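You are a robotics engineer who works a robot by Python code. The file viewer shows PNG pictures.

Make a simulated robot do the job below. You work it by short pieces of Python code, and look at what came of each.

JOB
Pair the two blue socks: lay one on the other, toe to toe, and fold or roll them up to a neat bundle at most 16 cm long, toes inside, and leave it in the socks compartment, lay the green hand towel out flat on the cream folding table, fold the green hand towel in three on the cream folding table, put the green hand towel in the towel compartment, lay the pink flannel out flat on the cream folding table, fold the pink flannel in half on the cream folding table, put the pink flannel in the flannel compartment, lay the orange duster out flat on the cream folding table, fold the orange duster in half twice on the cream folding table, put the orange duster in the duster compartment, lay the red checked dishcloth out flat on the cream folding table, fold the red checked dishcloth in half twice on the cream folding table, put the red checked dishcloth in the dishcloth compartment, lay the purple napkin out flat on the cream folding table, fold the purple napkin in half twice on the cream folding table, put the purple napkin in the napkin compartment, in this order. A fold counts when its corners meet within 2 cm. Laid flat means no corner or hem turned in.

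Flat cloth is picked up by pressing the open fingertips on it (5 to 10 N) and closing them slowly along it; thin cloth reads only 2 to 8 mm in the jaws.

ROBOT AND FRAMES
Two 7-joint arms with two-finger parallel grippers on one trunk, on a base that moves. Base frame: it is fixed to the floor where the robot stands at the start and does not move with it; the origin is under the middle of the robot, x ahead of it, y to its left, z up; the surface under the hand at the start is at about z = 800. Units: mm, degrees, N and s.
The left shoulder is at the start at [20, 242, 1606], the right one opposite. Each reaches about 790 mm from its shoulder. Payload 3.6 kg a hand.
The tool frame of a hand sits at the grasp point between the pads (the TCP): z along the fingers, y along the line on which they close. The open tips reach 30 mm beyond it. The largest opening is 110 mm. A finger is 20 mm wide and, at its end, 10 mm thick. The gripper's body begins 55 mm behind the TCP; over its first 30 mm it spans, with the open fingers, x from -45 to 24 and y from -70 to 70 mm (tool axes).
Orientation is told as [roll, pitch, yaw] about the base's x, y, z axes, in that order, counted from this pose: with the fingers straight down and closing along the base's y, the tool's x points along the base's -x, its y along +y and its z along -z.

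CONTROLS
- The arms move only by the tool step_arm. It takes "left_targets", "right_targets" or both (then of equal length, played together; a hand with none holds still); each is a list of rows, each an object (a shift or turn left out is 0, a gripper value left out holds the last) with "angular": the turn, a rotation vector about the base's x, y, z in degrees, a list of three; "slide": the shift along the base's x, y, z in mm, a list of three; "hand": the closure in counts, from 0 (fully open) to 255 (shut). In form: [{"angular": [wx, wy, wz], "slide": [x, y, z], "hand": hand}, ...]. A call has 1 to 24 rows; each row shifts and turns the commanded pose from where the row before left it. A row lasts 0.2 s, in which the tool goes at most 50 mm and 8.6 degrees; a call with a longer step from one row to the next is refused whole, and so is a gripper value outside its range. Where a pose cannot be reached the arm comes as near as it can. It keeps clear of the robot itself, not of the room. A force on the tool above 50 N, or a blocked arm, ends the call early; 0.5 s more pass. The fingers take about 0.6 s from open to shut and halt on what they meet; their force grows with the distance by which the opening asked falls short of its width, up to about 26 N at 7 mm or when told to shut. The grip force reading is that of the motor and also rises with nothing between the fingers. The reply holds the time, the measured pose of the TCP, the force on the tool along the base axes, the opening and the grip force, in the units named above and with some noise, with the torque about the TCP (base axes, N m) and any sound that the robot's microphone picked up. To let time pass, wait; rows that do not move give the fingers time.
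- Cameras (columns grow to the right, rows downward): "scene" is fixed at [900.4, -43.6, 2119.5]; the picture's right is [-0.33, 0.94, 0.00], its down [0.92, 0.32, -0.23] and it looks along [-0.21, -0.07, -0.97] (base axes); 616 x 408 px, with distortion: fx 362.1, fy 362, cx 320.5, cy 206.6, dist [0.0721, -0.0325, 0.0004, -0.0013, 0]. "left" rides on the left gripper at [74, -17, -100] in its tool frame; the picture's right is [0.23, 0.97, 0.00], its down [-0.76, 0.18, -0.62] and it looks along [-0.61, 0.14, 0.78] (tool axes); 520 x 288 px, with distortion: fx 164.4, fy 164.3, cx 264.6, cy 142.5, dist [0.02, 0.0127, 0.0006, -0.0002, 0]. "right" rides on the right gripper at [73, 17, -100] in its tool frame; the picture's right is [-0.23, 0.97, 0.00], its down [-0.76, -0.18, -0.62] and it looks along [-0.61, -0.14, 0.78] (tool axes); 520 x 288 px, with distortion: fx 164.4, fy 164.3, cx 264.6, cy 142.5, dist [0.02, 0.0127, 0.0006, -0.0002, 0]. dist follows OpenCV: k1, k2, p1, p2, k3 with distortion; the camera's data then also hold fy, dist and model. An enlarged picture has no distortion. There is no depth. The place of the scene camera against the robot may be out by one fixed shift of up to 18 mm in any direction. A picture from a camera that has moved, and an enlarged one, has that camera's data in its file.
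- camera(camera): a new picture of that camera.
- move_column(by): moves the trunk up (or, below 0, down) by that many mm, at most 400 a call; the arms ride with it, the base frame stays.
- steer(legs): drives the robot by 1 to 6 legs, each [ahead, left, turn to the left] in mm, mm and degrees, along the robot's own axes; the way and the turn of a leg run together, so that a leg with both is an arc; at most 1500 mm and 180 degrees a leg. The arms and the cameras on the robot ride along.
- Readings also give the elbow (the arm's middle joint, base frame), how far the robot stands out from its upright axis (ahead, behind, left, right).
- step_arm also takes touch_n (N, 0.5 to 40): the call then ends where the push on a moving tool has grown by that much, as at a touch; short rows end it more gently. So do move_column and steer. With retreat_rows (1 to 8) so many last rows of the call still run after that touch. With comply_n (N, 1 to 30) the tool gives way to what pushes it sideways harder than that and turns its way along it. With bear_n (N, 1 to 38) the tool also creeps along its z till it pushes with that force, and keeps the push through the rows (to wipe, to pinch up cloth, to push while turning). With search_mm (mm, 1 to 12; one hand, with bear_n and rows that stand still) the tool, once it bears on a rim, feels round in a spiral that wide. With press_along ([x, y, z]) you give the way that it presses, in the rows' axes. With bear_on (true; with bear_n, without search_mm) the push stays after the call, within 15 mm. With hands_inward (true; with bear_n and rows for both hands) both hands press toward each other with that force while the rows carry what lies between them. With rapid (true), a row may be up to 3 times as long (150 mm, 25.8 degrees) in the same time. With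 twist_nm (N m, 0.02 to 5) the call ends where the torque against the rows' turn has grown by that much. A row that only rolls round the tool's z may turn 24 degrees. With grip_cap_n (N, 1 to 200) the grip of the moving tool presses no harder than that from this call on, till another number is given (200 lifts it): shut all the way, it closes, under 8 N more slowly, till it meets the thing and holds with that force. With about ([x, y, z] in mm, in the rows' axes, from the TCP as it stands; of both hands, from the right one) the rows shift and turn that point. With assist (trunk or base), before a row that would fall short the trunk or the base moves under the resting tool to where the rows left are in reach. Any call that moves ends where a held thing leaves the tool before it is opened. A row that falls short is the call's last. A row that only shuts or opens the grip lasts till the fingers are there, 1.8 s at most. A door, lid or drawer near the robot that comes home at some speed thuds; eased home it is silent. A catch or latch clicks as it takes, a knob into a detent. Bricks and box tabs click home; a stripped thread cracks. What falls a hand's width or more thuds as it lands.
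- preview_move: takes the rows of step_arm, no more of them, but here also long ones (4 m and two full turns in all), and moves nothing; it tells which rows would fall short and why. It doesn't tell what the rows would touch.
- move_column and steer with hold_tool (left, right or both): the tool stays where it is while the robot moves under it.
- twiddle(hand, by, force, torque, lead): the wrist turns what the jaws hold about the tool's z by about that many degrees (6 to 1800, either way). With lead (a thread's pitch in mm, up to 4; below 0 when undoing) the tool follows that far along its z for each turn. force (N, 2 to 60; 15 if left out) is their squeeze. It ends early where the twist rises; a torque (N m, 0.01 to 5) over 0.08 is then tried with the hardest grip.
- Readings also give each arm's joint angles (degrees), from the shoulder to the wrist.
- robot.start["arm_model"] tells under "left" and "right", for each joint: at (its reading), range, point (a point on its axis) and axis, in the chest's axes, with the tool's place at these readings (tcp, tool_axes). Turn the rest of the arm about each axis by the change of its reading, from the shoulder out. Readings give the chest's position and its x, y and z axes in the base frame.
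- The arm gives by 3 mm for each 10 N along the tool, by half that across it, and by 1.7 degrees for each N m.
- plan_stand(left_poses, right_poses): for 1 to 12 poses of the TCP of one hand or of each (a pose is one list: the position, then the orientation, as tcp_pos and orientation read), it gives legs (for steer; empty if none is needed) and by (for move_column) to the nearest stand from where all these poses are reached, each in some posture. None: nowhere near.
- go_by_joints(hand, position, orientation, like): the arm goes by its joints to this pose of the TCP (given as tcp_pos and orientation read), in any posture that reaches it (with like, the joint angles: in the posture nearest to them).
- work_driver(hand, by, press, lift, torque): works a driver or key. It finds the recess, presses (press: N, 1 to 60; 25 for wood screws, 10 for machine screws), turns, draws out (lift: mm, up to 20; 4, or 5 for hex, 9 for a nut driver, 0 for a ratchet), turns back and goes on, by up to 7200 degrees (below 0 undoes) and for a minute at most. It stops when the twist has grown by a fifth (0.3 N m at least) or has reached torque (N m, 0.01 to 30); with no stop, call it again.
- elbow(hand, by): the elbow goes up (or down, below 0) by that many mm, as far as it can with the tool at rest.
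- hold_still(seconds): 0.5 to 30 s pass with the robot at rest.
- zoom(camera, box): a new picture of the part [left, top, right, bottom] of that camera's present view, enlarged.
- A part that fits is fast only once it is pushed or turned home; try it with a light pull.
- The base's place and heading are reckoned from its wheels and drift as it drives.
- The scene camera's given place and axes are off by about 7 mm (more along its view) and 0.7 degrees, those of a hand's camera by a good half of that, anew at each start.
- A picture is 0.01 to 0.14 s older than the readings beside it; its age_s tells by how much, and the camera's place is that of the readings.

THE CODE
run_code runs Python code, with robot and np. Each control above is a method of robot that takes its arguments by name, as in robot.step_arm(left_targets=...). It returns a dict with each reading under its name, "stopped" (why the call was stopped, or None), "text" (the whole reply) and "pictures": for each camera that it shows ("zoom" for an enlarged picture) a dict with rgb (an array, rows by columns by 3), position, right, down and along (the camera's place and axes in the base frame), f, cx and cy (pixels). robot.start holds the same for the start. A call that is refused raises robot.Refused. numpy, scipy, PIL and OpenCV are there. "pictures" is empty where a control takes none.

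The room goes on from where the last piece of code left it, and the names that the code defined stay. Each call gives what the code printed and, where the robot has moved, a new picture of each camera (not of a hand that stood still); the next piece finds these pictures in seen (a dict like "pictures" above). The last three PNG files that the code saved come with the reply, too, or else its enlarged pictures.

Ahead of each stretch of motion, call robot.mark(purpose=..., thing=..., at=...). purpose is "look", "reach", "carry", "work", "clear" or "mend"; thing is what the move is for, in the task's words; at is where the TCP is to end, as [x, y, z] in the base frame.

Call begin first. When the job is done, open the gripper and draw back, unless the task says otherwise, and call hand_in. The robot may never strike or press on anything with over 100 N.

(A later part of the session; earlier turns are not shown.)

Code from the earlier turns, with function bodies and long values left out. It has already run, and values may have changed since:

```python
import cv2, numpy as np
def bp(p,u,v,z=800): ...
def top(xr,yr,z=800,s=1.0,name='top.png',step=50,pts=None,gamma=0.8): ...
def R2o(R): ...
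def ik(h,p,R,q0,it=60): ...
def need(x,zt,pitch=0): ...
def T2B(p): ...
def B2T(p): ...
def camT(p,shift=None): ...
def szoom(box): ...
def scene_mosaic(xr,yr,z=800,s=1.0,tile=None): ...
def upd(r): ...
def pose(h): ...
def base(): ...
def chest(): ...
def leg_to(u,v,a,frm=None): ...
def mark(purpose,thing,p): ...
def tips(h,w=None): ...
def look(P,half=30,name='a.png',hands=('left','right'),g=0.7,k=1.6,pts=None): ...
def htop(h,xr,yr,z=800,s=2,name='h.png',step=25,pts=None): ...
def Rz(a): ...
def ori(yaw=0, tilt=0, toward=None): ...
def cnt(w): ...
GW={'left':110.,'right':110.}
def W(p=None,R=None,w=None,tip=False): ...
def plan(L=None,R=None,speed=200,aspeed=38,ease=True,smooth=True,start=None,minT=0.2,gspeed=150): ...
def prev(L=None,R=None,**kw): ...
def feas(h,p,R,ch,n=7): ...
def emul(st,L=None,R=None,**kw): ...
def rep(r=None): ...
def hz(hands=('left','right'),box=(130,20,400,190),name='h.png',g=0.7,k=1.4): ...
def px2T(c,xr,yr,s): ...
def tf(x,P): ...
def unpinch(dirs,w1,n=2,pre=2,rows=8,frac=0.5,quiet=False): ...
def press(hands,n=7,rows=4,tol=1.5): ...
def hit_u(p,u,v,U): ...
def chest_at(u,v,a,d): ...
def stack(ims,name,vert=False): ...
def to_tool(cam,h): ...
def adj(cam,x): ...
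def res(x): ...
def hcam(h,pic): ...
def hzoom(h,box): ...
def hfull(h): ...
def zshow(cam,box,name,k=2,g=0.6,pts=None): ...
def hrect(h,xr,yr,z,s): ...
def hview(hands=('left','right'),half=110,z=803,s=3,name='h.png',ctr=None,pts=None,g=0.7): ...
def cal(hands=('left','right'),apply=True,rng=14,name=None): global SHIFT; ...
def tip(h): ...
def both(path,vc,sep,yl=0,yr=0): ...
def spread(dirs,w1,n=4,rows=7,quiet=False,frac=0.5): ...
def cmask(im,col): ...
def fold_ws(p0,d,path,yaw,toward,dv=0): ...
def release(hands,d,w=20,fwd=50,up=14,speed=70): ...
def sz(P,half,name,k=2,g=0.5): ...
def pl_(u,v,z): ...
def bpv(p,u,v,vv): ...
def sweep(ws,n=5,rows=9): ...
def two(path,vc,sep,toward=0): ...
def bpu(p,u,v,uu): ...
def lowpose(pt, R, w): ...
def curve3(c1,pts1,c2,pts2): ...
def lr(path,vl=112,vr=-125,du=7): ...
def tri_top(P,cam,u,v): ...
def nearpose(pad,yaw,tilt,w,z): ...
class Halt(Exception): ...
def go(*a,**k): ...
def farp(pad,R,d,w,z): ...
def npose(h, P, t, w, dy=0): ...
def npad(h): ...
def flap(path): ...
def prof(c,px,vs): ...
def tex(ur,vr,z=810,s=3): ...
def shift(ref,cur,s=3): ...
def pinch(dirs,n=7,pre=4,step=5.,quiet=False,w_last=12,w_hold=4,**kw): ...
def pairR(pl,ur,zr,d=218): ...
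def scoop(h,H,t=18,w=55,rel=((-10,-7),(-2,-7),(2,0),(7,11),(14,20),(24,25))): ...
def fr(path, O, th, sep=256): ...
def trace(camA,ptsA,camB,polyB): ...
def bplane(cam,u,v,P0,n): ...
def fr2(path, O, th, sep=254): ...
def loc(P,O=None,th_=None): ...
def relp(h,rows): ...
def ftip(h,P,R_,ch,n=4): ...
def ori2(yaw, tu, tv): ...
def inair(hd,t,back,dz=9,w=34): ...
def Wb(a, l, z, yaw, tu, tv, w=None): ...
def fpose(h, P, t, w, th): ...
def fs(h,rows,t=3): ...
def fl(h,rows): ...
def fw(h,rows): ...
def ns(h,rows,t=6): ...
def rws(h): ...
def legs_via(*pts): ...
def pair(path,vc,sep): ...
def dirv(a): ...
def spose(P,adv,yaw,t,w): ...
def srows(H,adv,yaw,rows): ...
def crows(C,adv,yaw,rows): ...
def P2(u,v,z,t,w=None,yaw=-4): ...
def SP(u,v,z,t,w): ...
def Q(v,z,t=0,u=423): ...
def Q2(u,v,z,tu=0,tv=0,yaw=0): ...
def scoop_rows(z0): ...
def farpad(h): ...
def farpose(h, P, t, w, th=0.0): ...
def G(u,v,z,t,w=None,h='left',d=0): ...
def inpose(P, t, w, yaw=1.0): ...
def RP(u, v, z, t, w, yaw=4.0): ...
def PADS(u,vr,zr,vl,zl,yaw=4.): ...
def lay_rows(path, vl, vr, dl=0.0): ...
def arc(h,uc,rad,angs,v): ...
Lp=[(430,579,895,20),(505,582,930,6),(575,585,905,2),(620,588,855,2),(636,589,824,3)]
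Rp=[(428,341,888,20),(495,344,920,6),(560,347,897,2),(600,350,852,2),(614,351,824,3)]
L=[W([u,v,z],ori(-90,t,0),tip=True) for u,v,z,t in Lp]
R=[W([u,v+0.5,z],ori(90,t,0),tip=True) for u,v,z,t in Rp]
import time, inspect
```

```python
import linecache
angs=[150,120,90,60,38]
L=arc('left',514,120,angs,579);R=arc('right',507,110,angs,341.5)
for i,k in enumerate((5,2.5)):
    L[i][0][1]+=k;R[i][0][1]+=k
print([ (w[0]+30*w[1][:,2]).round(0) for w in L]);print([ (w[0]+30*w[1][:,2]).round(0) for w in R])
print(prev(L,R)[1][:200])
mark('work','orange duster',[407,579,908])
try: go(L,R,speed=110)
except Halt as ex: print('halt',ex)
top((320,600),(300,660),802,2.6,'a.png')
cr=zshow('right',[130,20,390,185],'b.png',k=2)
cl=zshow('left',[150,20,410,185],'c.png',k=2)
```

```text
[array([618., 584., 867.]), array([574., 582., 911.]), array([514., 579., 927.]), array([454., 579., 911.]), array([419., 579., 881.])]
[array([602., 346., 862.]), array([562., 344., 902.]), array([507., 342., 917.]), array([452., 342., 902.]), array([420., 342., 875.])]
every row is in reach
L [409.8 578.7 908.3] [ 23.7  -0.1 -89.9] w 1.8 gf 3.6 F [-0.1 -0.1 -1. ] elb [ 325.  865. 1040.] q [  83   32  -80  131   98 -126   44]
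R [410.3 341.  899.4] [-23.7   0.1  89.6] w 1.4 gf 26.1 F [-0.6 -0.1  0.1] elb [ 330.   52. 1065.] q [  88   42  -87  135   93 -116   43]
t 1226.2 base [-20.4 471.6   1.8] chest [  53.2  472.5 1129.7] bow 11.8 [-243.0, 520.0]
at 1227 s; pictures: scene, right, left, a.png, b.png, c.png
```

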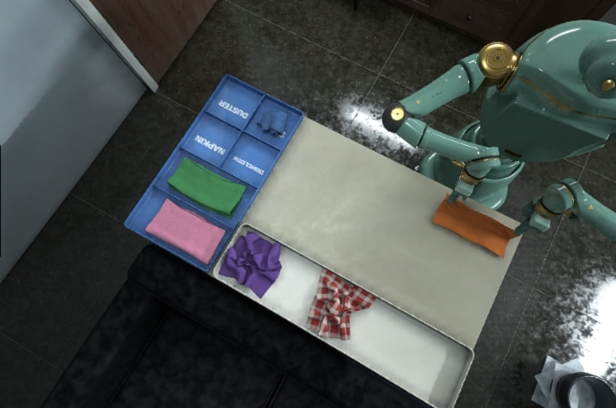

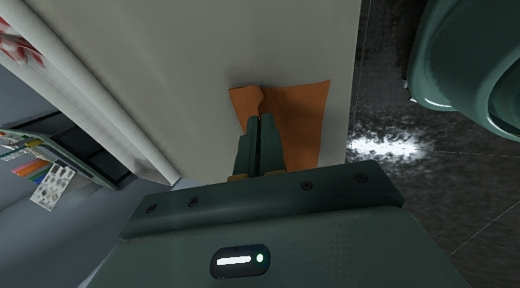

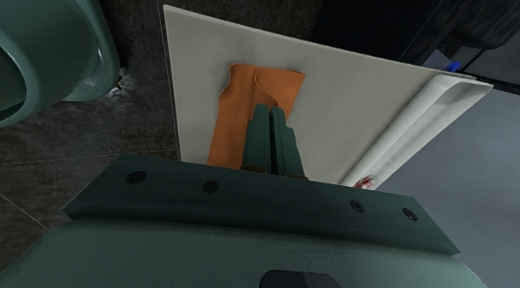

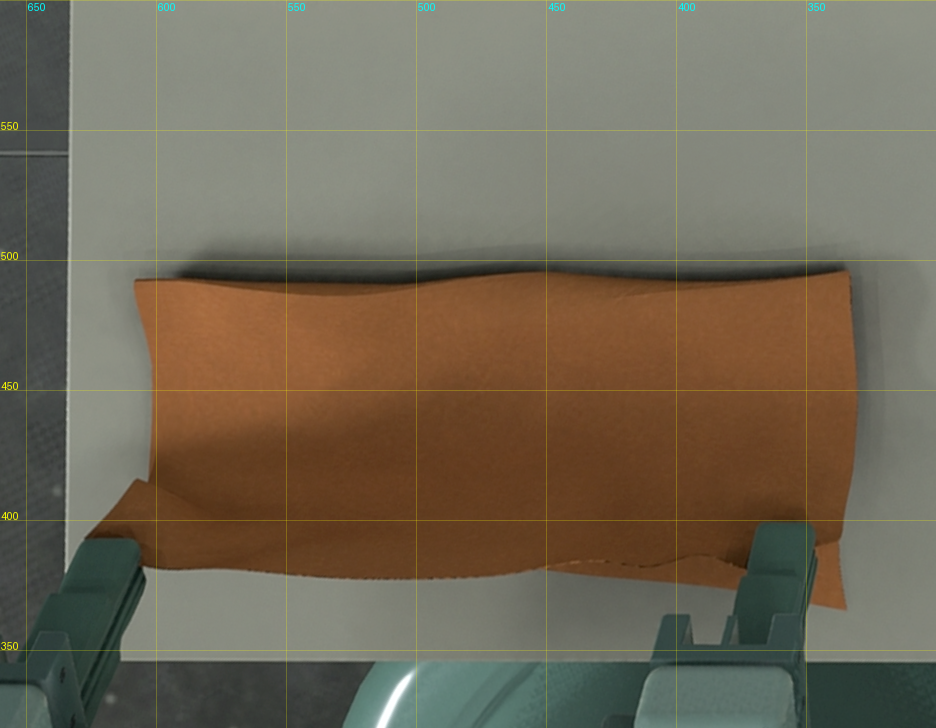

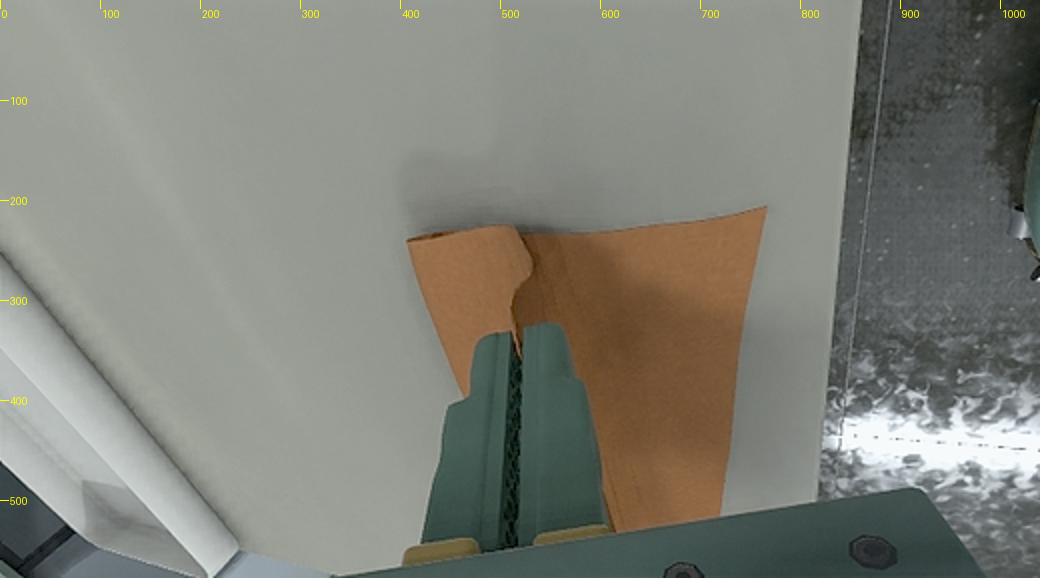

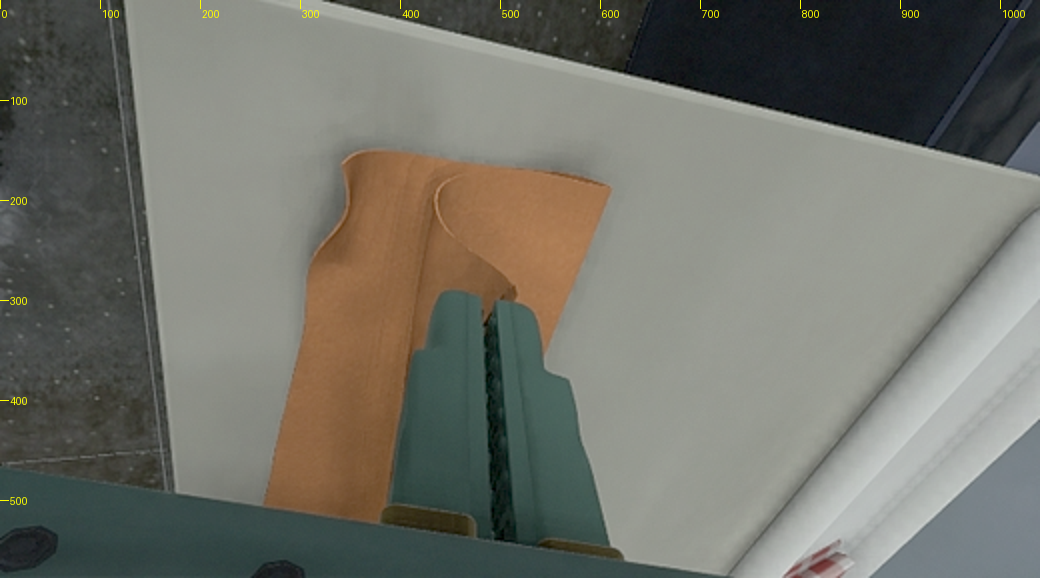

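```python
print('R corner',bp(cr,766,206,802),'crease',bp(cr,407,240,808))
print('L corner',[bp(cl,343,162,z).round(1) for z in (803,808,814)],'hem',bp(cl,310,265,803),bp(cl,268,490,803),'crease',bp(cl,610,187,808))
cl2=zshow('left',[220,50,320,125],'c.png',k=2.5)
cr2=zshow('right',[220,70,320,135],'b.png',k=2.5)
```

```text
R corner [373.7 331.2 802. ] crease [503.7 330.1 808. ]
L corner [array([406.2, 594.3, 803. ]), array([404.8, 595.8, 808. ]), array([403.2, 597.6, 814. ])] hem [398.4 560.  803. ] [386.8 452.8 803. ] crease [505.7 598.1 808. ]
at 1227 s; pictures: c.png, b.png
```

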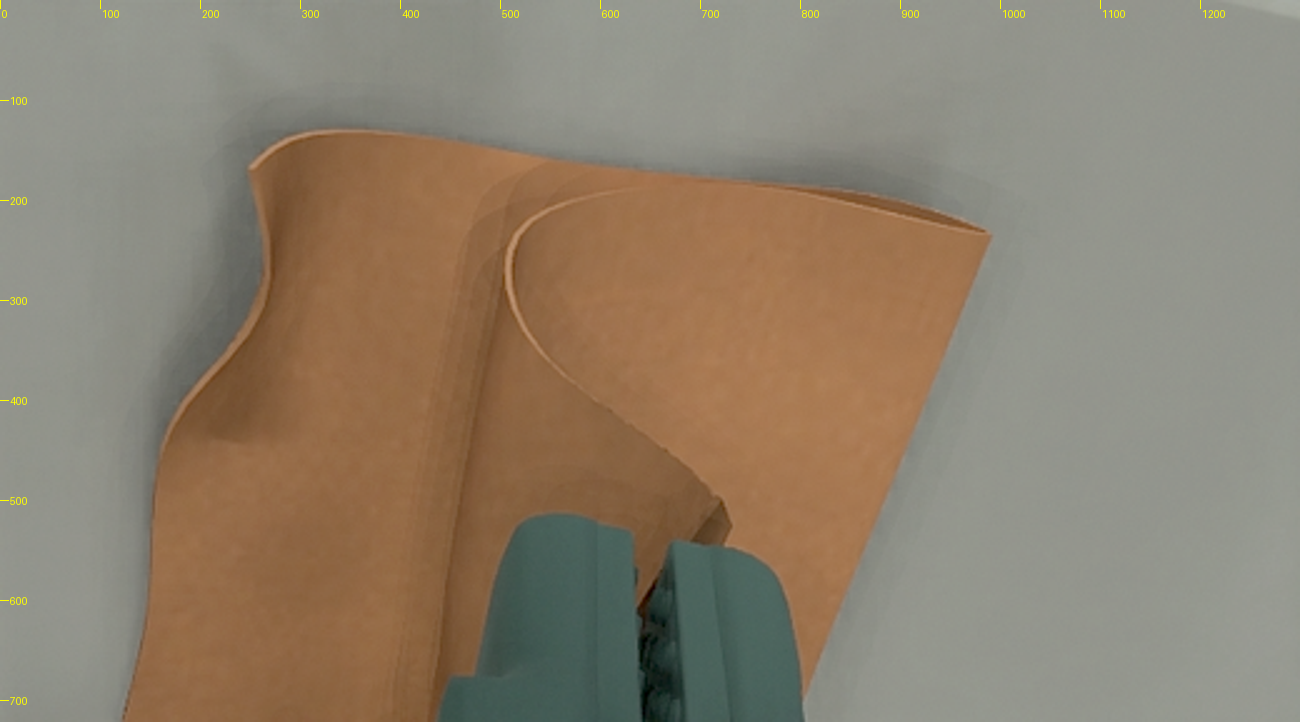

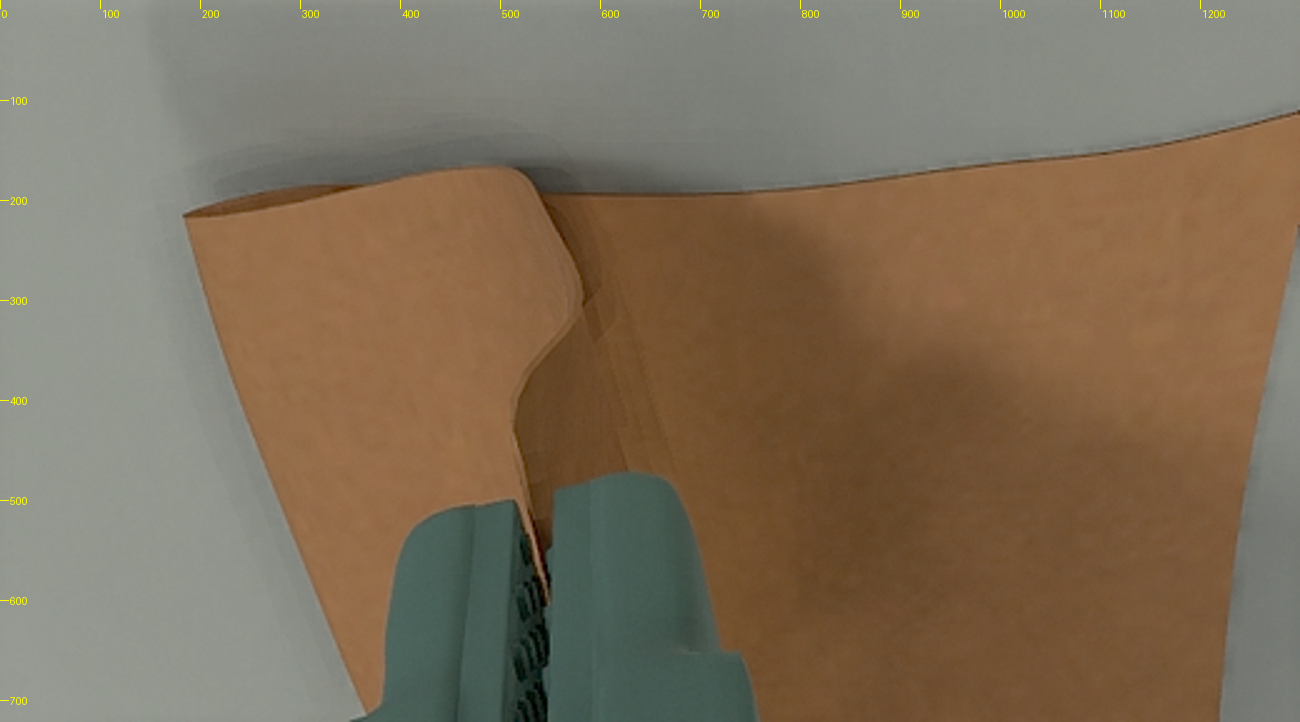

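```python
print([bp(cl,*p,801).round(1) for p in ((128,10),(175,485),(400,20),(1000,165))])
print([bp(cr,*p,801).round(1) for p in ((858,10),(818,495))])
print(cl['position'],cr['position'])
print([ (z,bp(cl2,250,168,z).round(1)) for z in (803,812,820,828)])
print([ (z,bp(cl2,330,130,z).round(1)) for z in (803,808)])
print([ (z,bp(cl2,990,235,z).round(1)) for z in (803,808,812)])
print([ (z,bp(cl2,508,270,z).round(1)) for z in (820,830,840,850)])
print([ (z,bp(cl2,725,510,z).round(1)) for z in (850,860,870,880)])
print(tri_top([415,607,802],cl2,725,510))
print(tri_top([492,608,802],cl2,990,235))
sz([430,590,830],24,'a.png',g=0.7);
```

```text
[array([352. , 622.6, 801. ]), array([350.7, 460.7, 801. ]), array([419. , 633.2, 801. ]), array([765.2, 632.3, 801. ])]
[array([353.6, 286.9, 801. ]), array([353.7, 451.7, 801. ])]
[354.1 650.1 988.2] [351.7 261.8 984.7]
[(803, array([406. , 593.8, 803. ])), (812, array([403.5, 596.5, 812. ])), (820, array([401.2, 598.9, 820. ])), (828, array([399. , 601.4, 828. ]))]
[(803, array([414.6, 598.8, 803. ])), (808, array([413. , 600.2, 808. ]))]
[(803, array([511. , 596.3, 803. ])), (808, array([506.8, 597.7, 808. ])), (812, array([503.4, 598.9, 812. ]))]
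[(820, array([431.6, 591.1, 820. ])), (830, array([427. , 594.6, 830. ])), (840, array([422.4, 598.1, 840. ])), (850, array([417.8, 601.6, 850. ]))]
[(850, array([449.2, 577.6, 850. ])), (860, array([442.3, 582.8, 860. ])), (870, array([435.5, 588.1, 870. ])), (880, array([428.6, 593.3, 880. ]))]
(array([438.9, 583.8, 863.7]), 1.3)
(array([497.4, 601.1, 819.2]), 0.1)
at 1227 s; pictures: a.png
```

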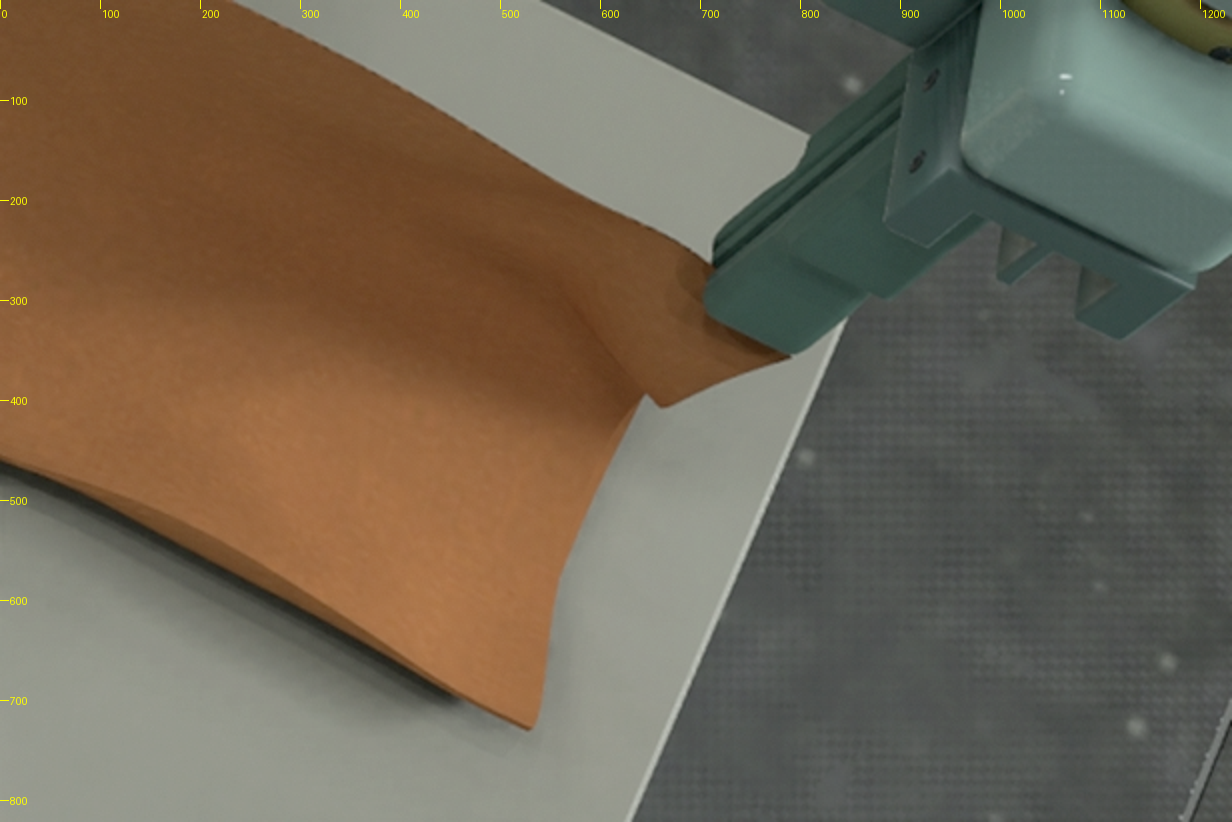

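```python
Lp=[(470,580,912,13),(530,582,922,4),(590,583,895,3),(632,584,850,6),(648,585,824,10),(653,585,820,11)]
Rp=[(460,343,902,13),(515,345,914,4),(572,346,890,3),(612,347,848,6),(633,348,824,10),(645,348,820,11)]
L=[W([u,v,z],ori(-90,t,0),tip=True) for u,v,z,t in Lp];R=[W([u,v,z],ori(90,t,0),tip=True) for u,v,z,t in Rp]
print([np.linalg.norm(a[0]-b[0]).round(1) for a,b in zip(L,R)],prev(L,R)[1][:300])
mark('mend','orange duster',[647,585,850])
try: go(L,R,speed=120)
except Halt as ex: print('halt',ex)
top((320,720),(280,680),802,2.2,'a.png')
cr=zshow('right',[180,0,520,200],'b.png',k=2)
cl=zshow('left',[0,0,340,200],'c.png',k=2)
```

```text
[np.float64(237.4), np.float64(237.6), np.float64(237.7), np.float64(237.9), np.float64(237.5), np.float64(237.1)] every row is in reach
L [648.  586.1 847.4] [ 11.2  -0.3 -90.3] w 1.8 gf 3.7 F [-0.2  0.7 -0.7] elb [ 365.  736. 1032.] q [  81    7  -64   51   85 -102  -22]
R [638.4 349.2 850.8] [-11.4   0.   90.1] w 1.4 gf 26.3 F [-1.   0.   0.1] elb [ 373.  168. 1045.] q [ 84  18 -75  63  94 -99 -15]
t 1229.8 base [-20.4 471.6   1.8] chest [  53.3  472.7 1131.4] bow 11.7 [-243.0, 520.0]
at 1230 s; pictures: scene, right, left, a.png, b.png, c.png
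```

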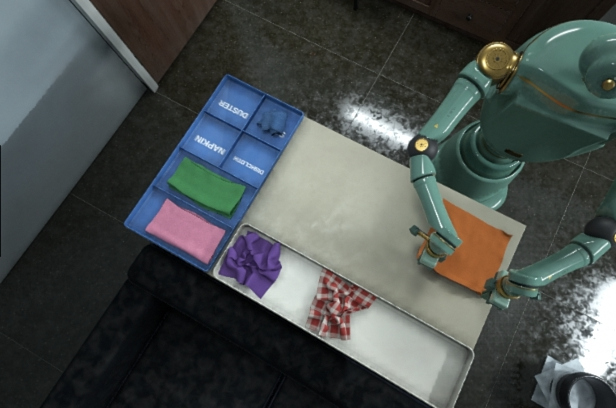

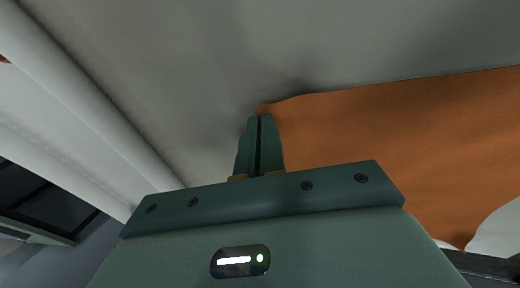

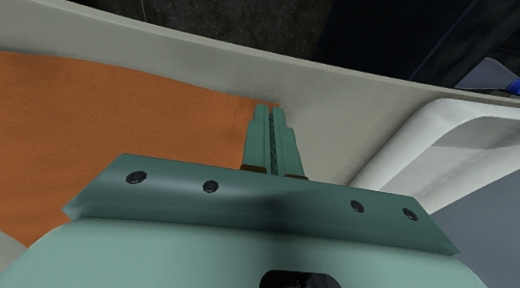

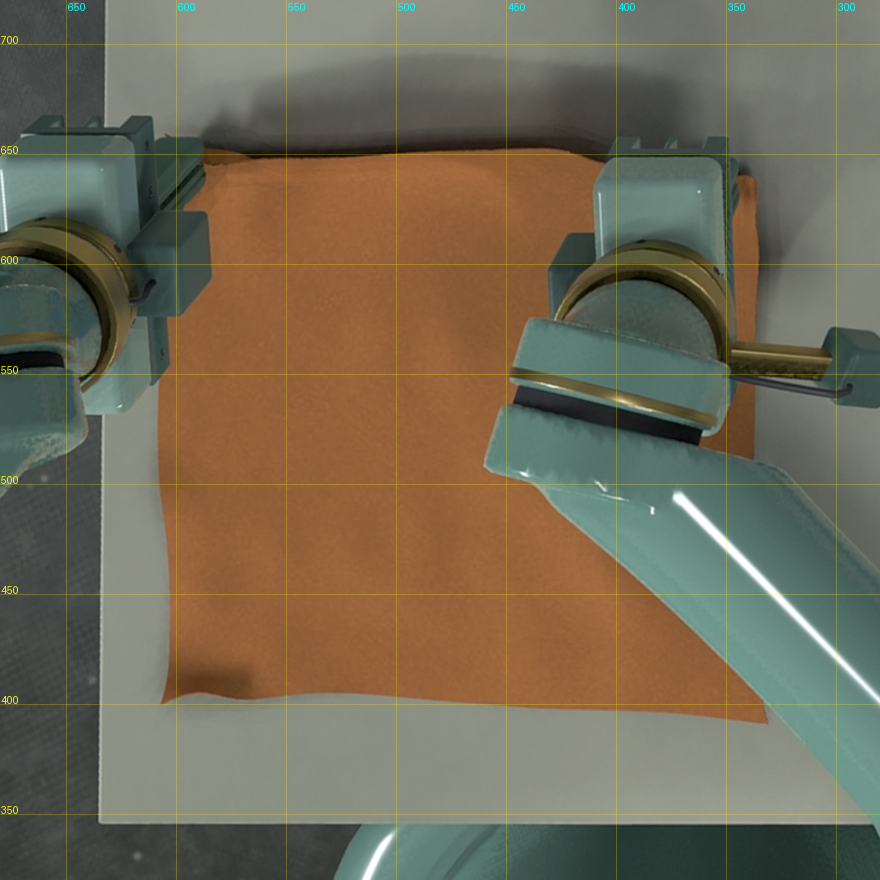

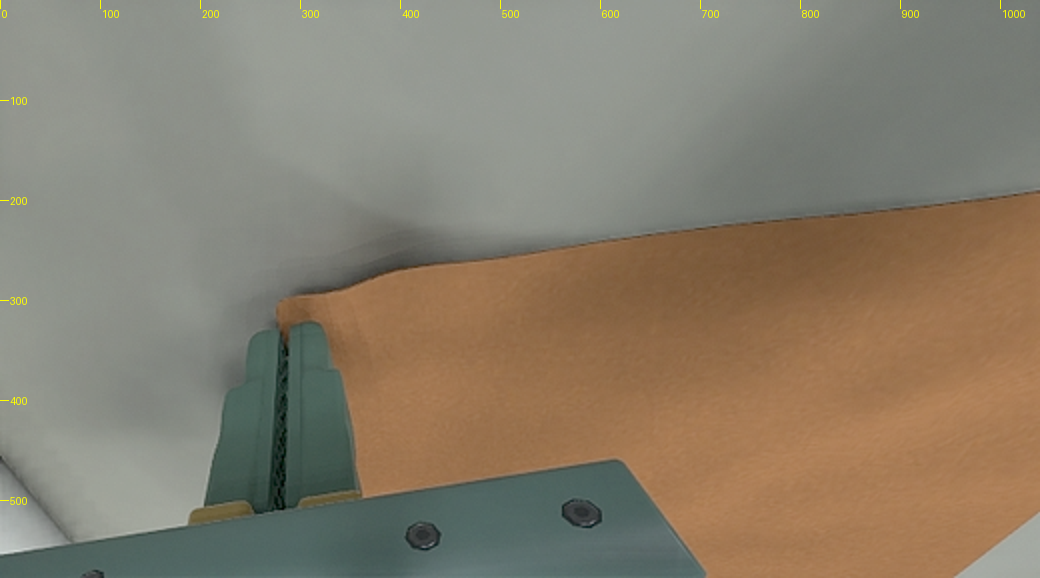

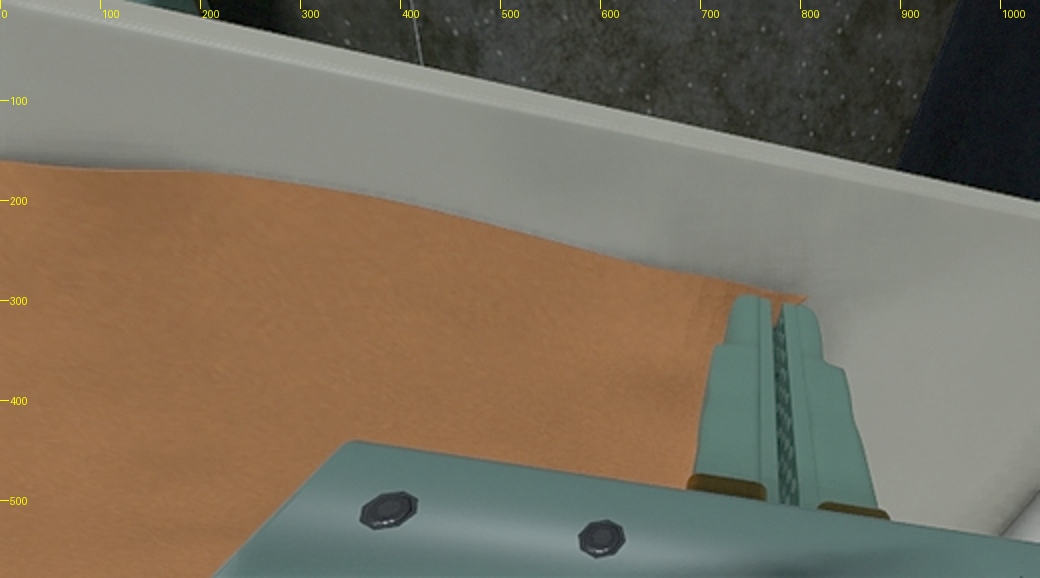

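```python
Lp=[(626,585,846,6),(586,583,890,2),(532,582,912,3),(480,581,902,12),(440,581,874,23)]
Rp=[(617,348,845,6),(580,346,886,2),(528,345,907,3),(477,344,897,12),(439,344,871,23)]
L=[W([u,v,z],ori(-90,t,0),tip=True) for u,v,z,t in Lp];R=[W([u,v,z],ori(90,t,0),tip=True) for u,v,z,t in Rp]
print(prev(L,R)[1][:200])
mark('work','orange duster',[428,581,902])
try: go(L,R,speed=110)
except Halt as ex: print('halt',ex)
top((320,600),(300,660),802,2.6,'a.png')
cr=zshow('right',[130,20,390,185],'b.png',k=2)
cl=zshow('left',[150,20,410,185],'c.png',k=2)
```

```text
every row is in reach
L [425.4 580.2 904.4] [ 22.6   0.1 -89.8] w 1.8 gf 3.1 F [-0.4  0.4 -0.2] elb [ 325.  861. 1028.] q [  79   32  -77  127   97 -126   40]
R [426.1 344.2 897.2] [-22.8   0.   90.2] w 1.4 gf 26.4 F [-0.7  0.2  0.4] elb [ 330.   52. 1059.] q [  86   41  -85  132   93 -115   38]
t 1233.2 base [-20.4 471.6   1.8] chest [  53.1  472.6 1131.4] bow 11.7 [-243.0, 520.0]
at 1234 s; pictures: scene, right, left, a.png, b.png, c.png
```

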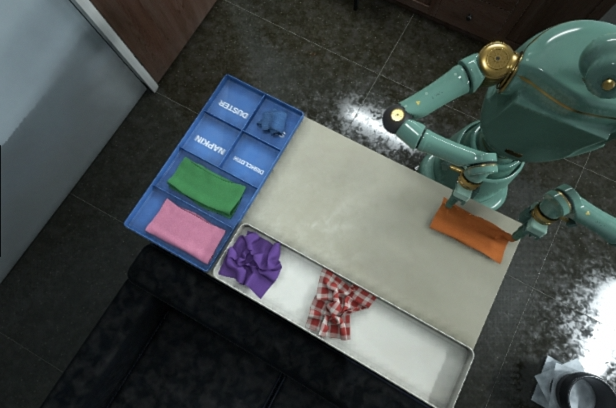

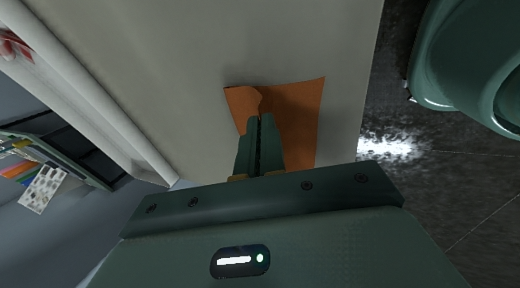

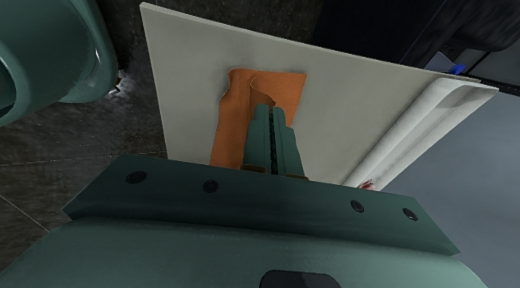

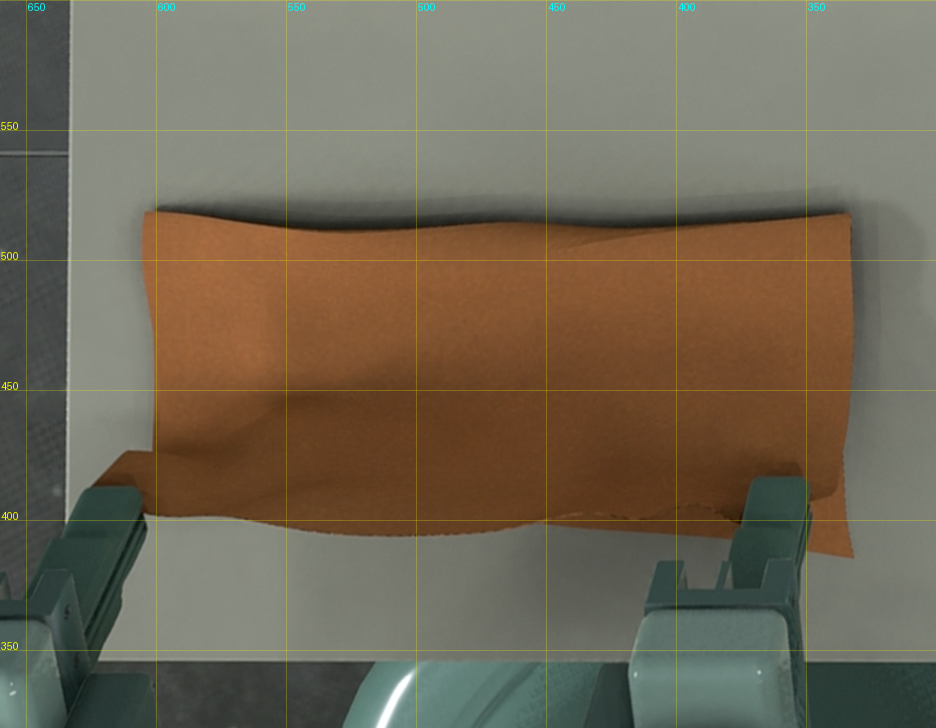

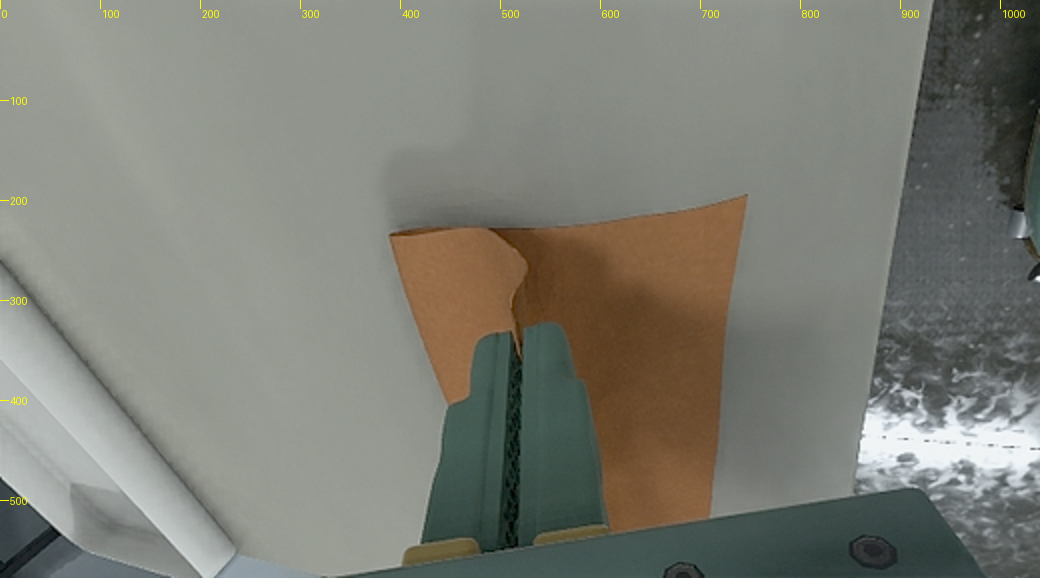

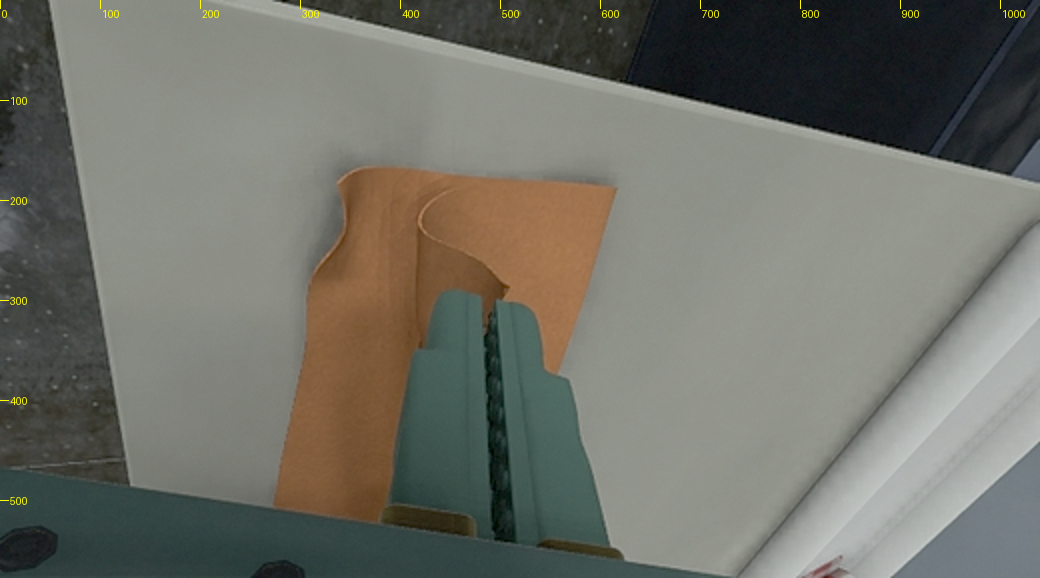

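```python
Lp=[(480,581,900,12),(535,582,905,3),(562,583,890,2)]
Rp=[(477,344,896,12),(530,345,900,3),(556,346,886,2)]
L=[W([u,v,z],ori(-90,t,0),tip=True) for u,v,z,t in Lp];R=[W([u,v,z],ori(90,t,0),tip=True) for u,v,z,t in Rp]
mark('mend','orange duster',[561,583,920])
try: go(L,R,speed=110)
except Halt as ex: print('halt',ex)
top((360,660),(300,660),802,2.6,'a.png')
cr=zshow('right',[190,20,450,185],'b.png',k=2)
cl=zshow('left',[90,10,350,175],'c.png',k=2)
```

```text
L [561.8 583.8 916.8] [  2.2  -0.1 -90.1] w 1.8 gf 3.7 F [-0.9 -0.9  0.2] elb [ 361.  793. 1052.] q [  86   18  -67   77  114 -127    7]
R [556.3 346.5 916.5] [-2.1  0.  90. ] w 1.4 gf 26.5 F [-0.2 -0.2  0. ] elb [ 370.  121. 1081.] q [  92   28  -78   85  118 -117    6]
t 1235.5 base [-20.4 471.6   1.8] chest [  54.   472.5 1129.1] bow 11.8 [-243.0, 520.0]
at 1236 s; pictures: scene, right, left, a.png, b.png, c.png
```

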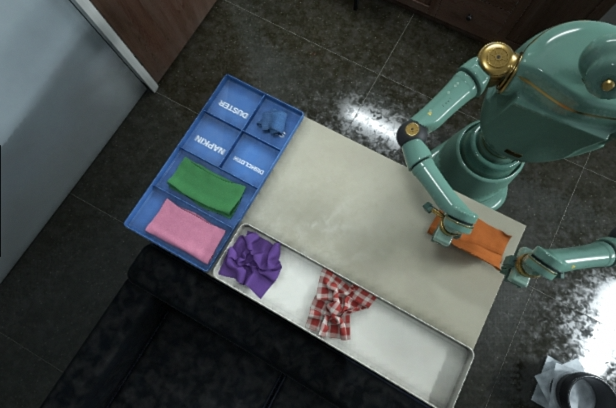

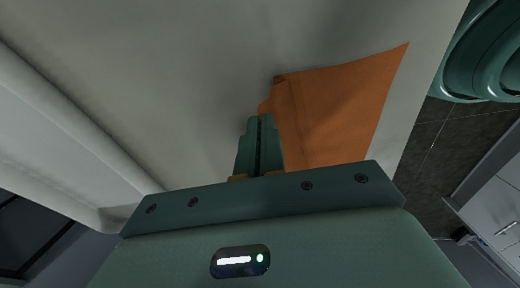

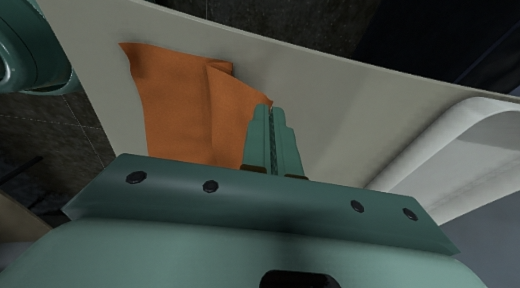

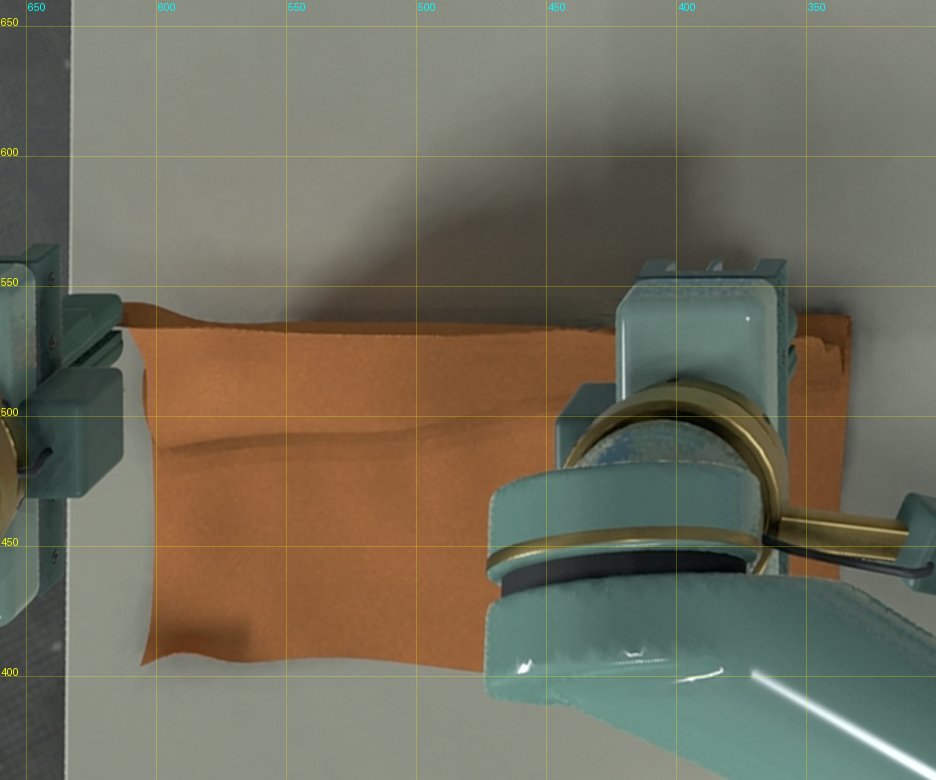

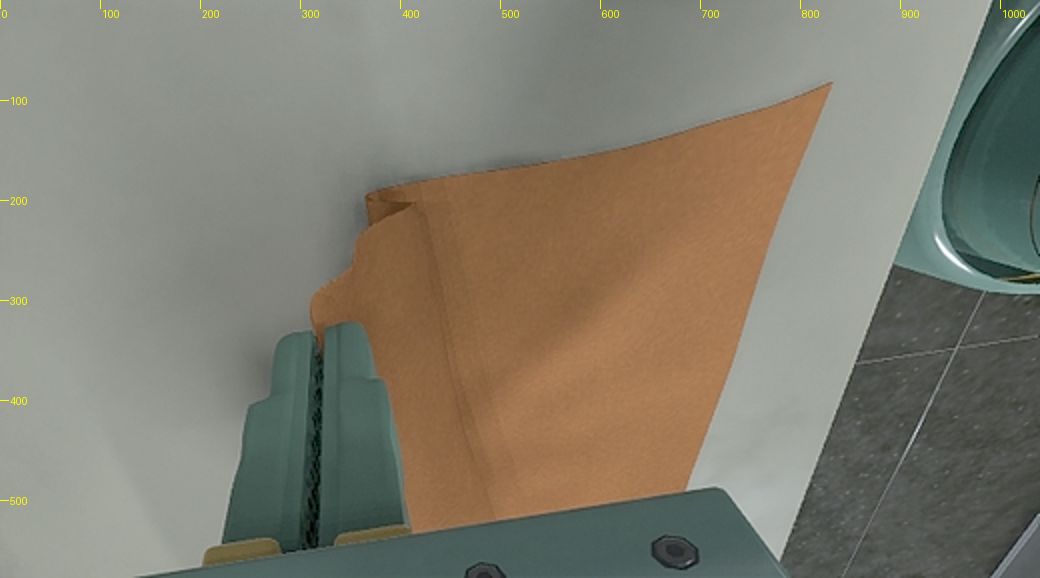

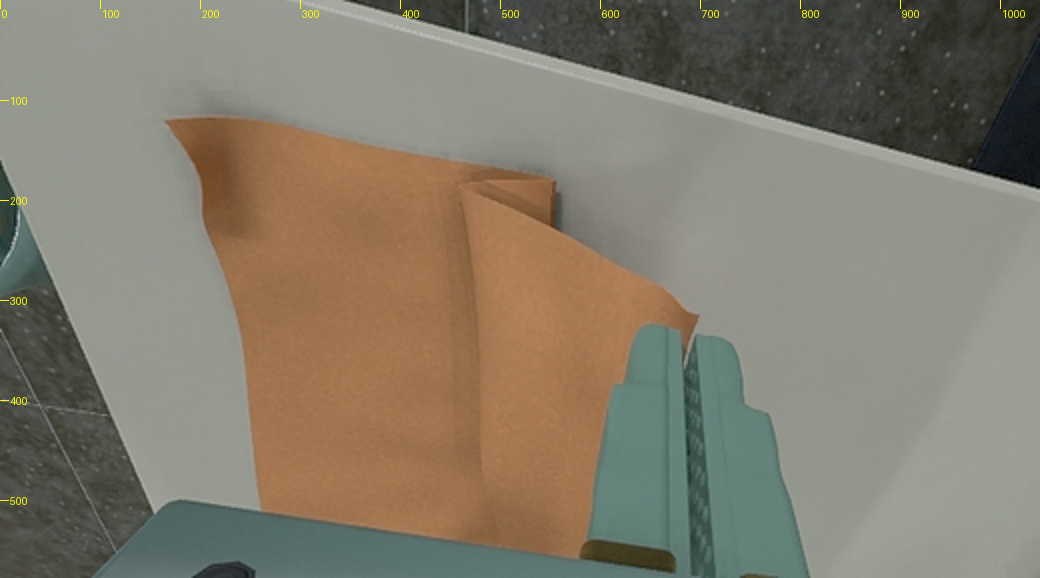

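```python
Lp=[(595,584,888,2),(622,584,866,4)]
Rp=[(585,346,886,2),(610,347,866,4)]
L=[W([u,v,z],ori(-90,t,0),tip=True) for u,v,z,t in Lp];R=[W([u,v,z],ori(90,t,0),tip=True) for u,v,z,t in Rp]
mark('mend','orange duster',[620,584,896])
try: go(L,R,speed=110)
except Halt as ex: print('halt',ex)
top((360,700),(300,660),802,2.4,'a.png')
cr=zshow('right',[190,20,450,185],'b.png',k=2)
cl=zshow('left',[90,10,350,175],'c.png',k=2)
```

```text
L [620.5 583.4 897. ] [  4.2  -0.  -89.8] w 1.8 gf 3.1 F [-0.2  0.4  0.8] elb [ 370.  746. 1052.] q [  86    9  -64   56  101 -119  -10]
R [605.5 344.6 895.6] [-4.1 -0.1 89.7] w 1.4 gf 26.2 F [ 0.2 -0.2  0.2] elb [ 378.  150. 1071.] q [  89   22  -76   70  110 -112   -5]
t 1237.3 base [-20.4 471.6   1.8] chest [  53.9  472.7 1129.1] bow 11.8 [-243.0, 520.0]
at 1237 s; pictures: scene, right, left, a.png, b.png, c.png
```

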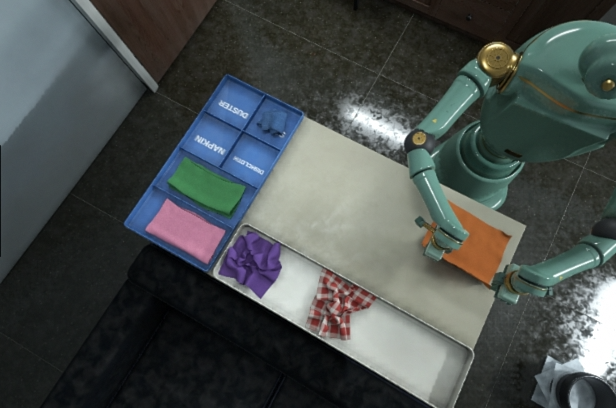

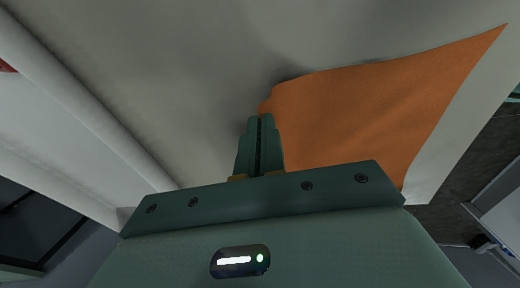

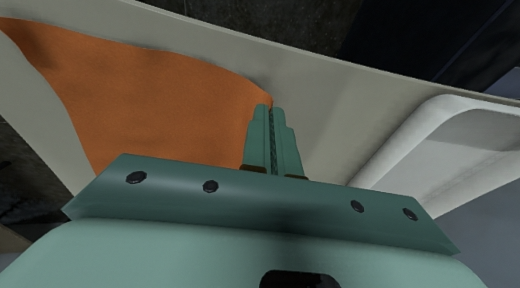

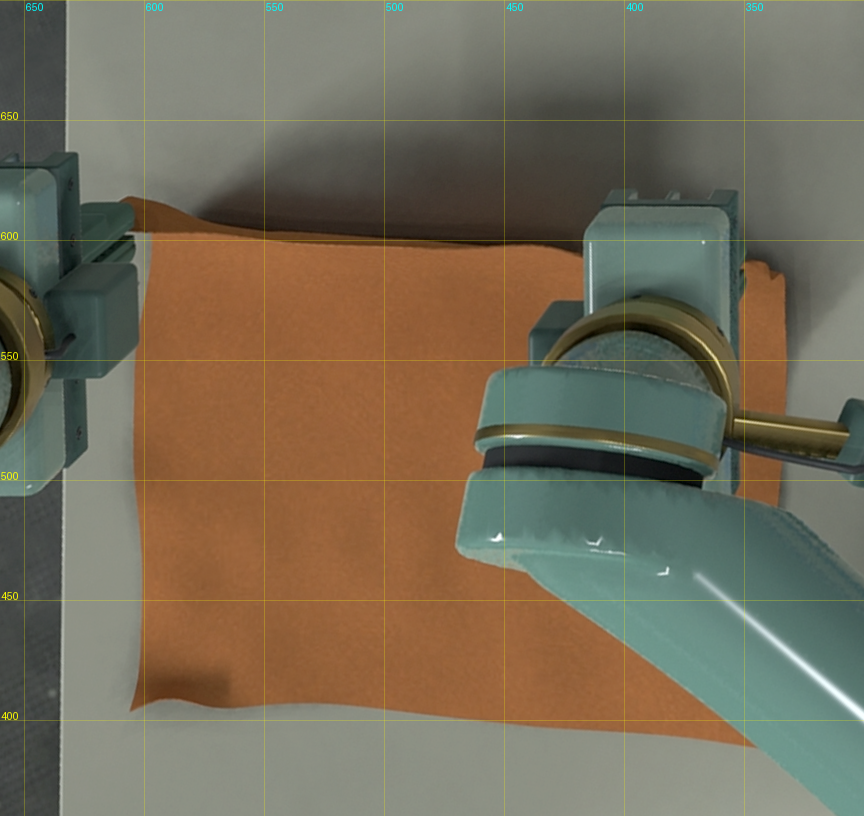

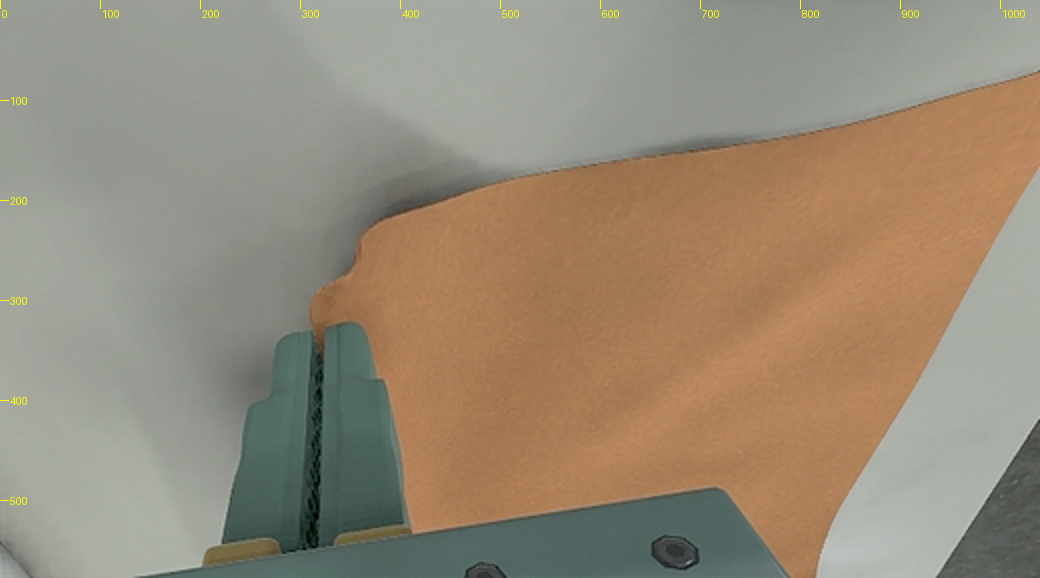

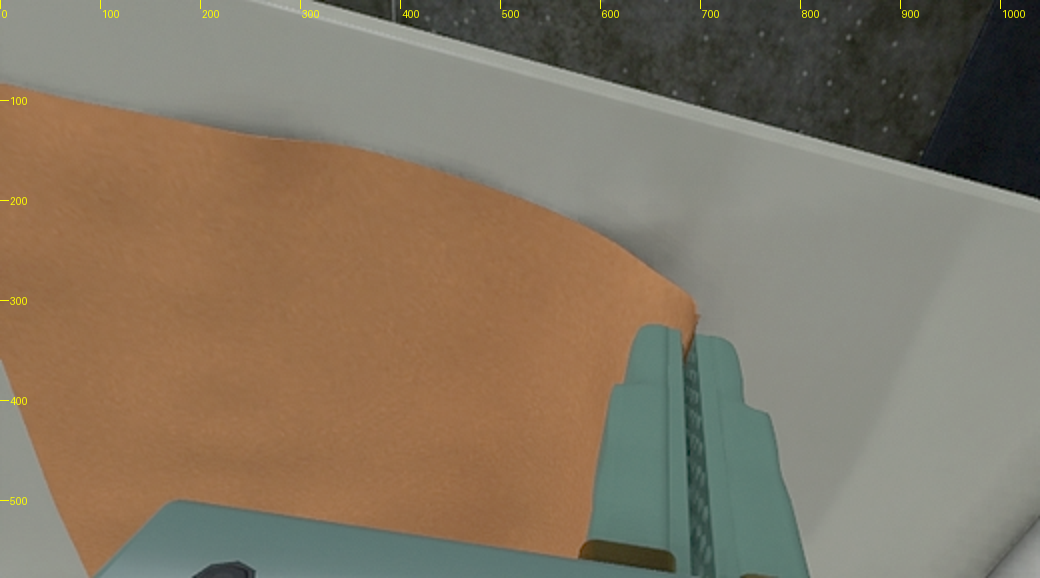

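```python
Lp=[(582,583,880,4),(538,582,888,8),(497,581,866,16),(457,581,840,25)]
Rp=[(570,346,880,4),(528,345,887,8),(488,344,865,16),(448,344,840,25)]
L=[W([u,v,z],ori(-90,t,0),tip=True) for u,v,z,t in Lp];R=[W([u,v,z],ori(90,t,0),tip=True) for u,v,z,t in Rp]
mark('work','orange duster',[444,581,867])
try: go(L,R,speed=100)
except Halt as ex: print('halt',ex)
top((340,600),(300,660),802,2.6,'a.png')
cr=zshow('right',[130,20,390,185],'b.png',k=2)
cl=zshow('left',[150,20,410,185],'c.png',k=2)
```

```text
L [444.1 580.8 868.4] [ 24.6   0.1 -89.9] w 1.8 gf 2.6 F [ 0.6 -0.6  0.2] elb [306. 861. 990.] q [  72   31  -75  123   85 -122   32]
R [437.6 345.2 866.8] [-25.   -0.1  89.9] w 1.4 gf 26.3 F [-0.1 -0.9 -0.2] elb [ 323.   58. 1036.] q [  80   40  -85  129   83 -113   35]
t 1240.1 base [-20.4 471.6   1.8] chest [  54.   472.8 1131.8] bow 11.7 [-243.0, 520.0]
at 1240 s; pictures: scene, right, left, a.png, b.png, c.png
```

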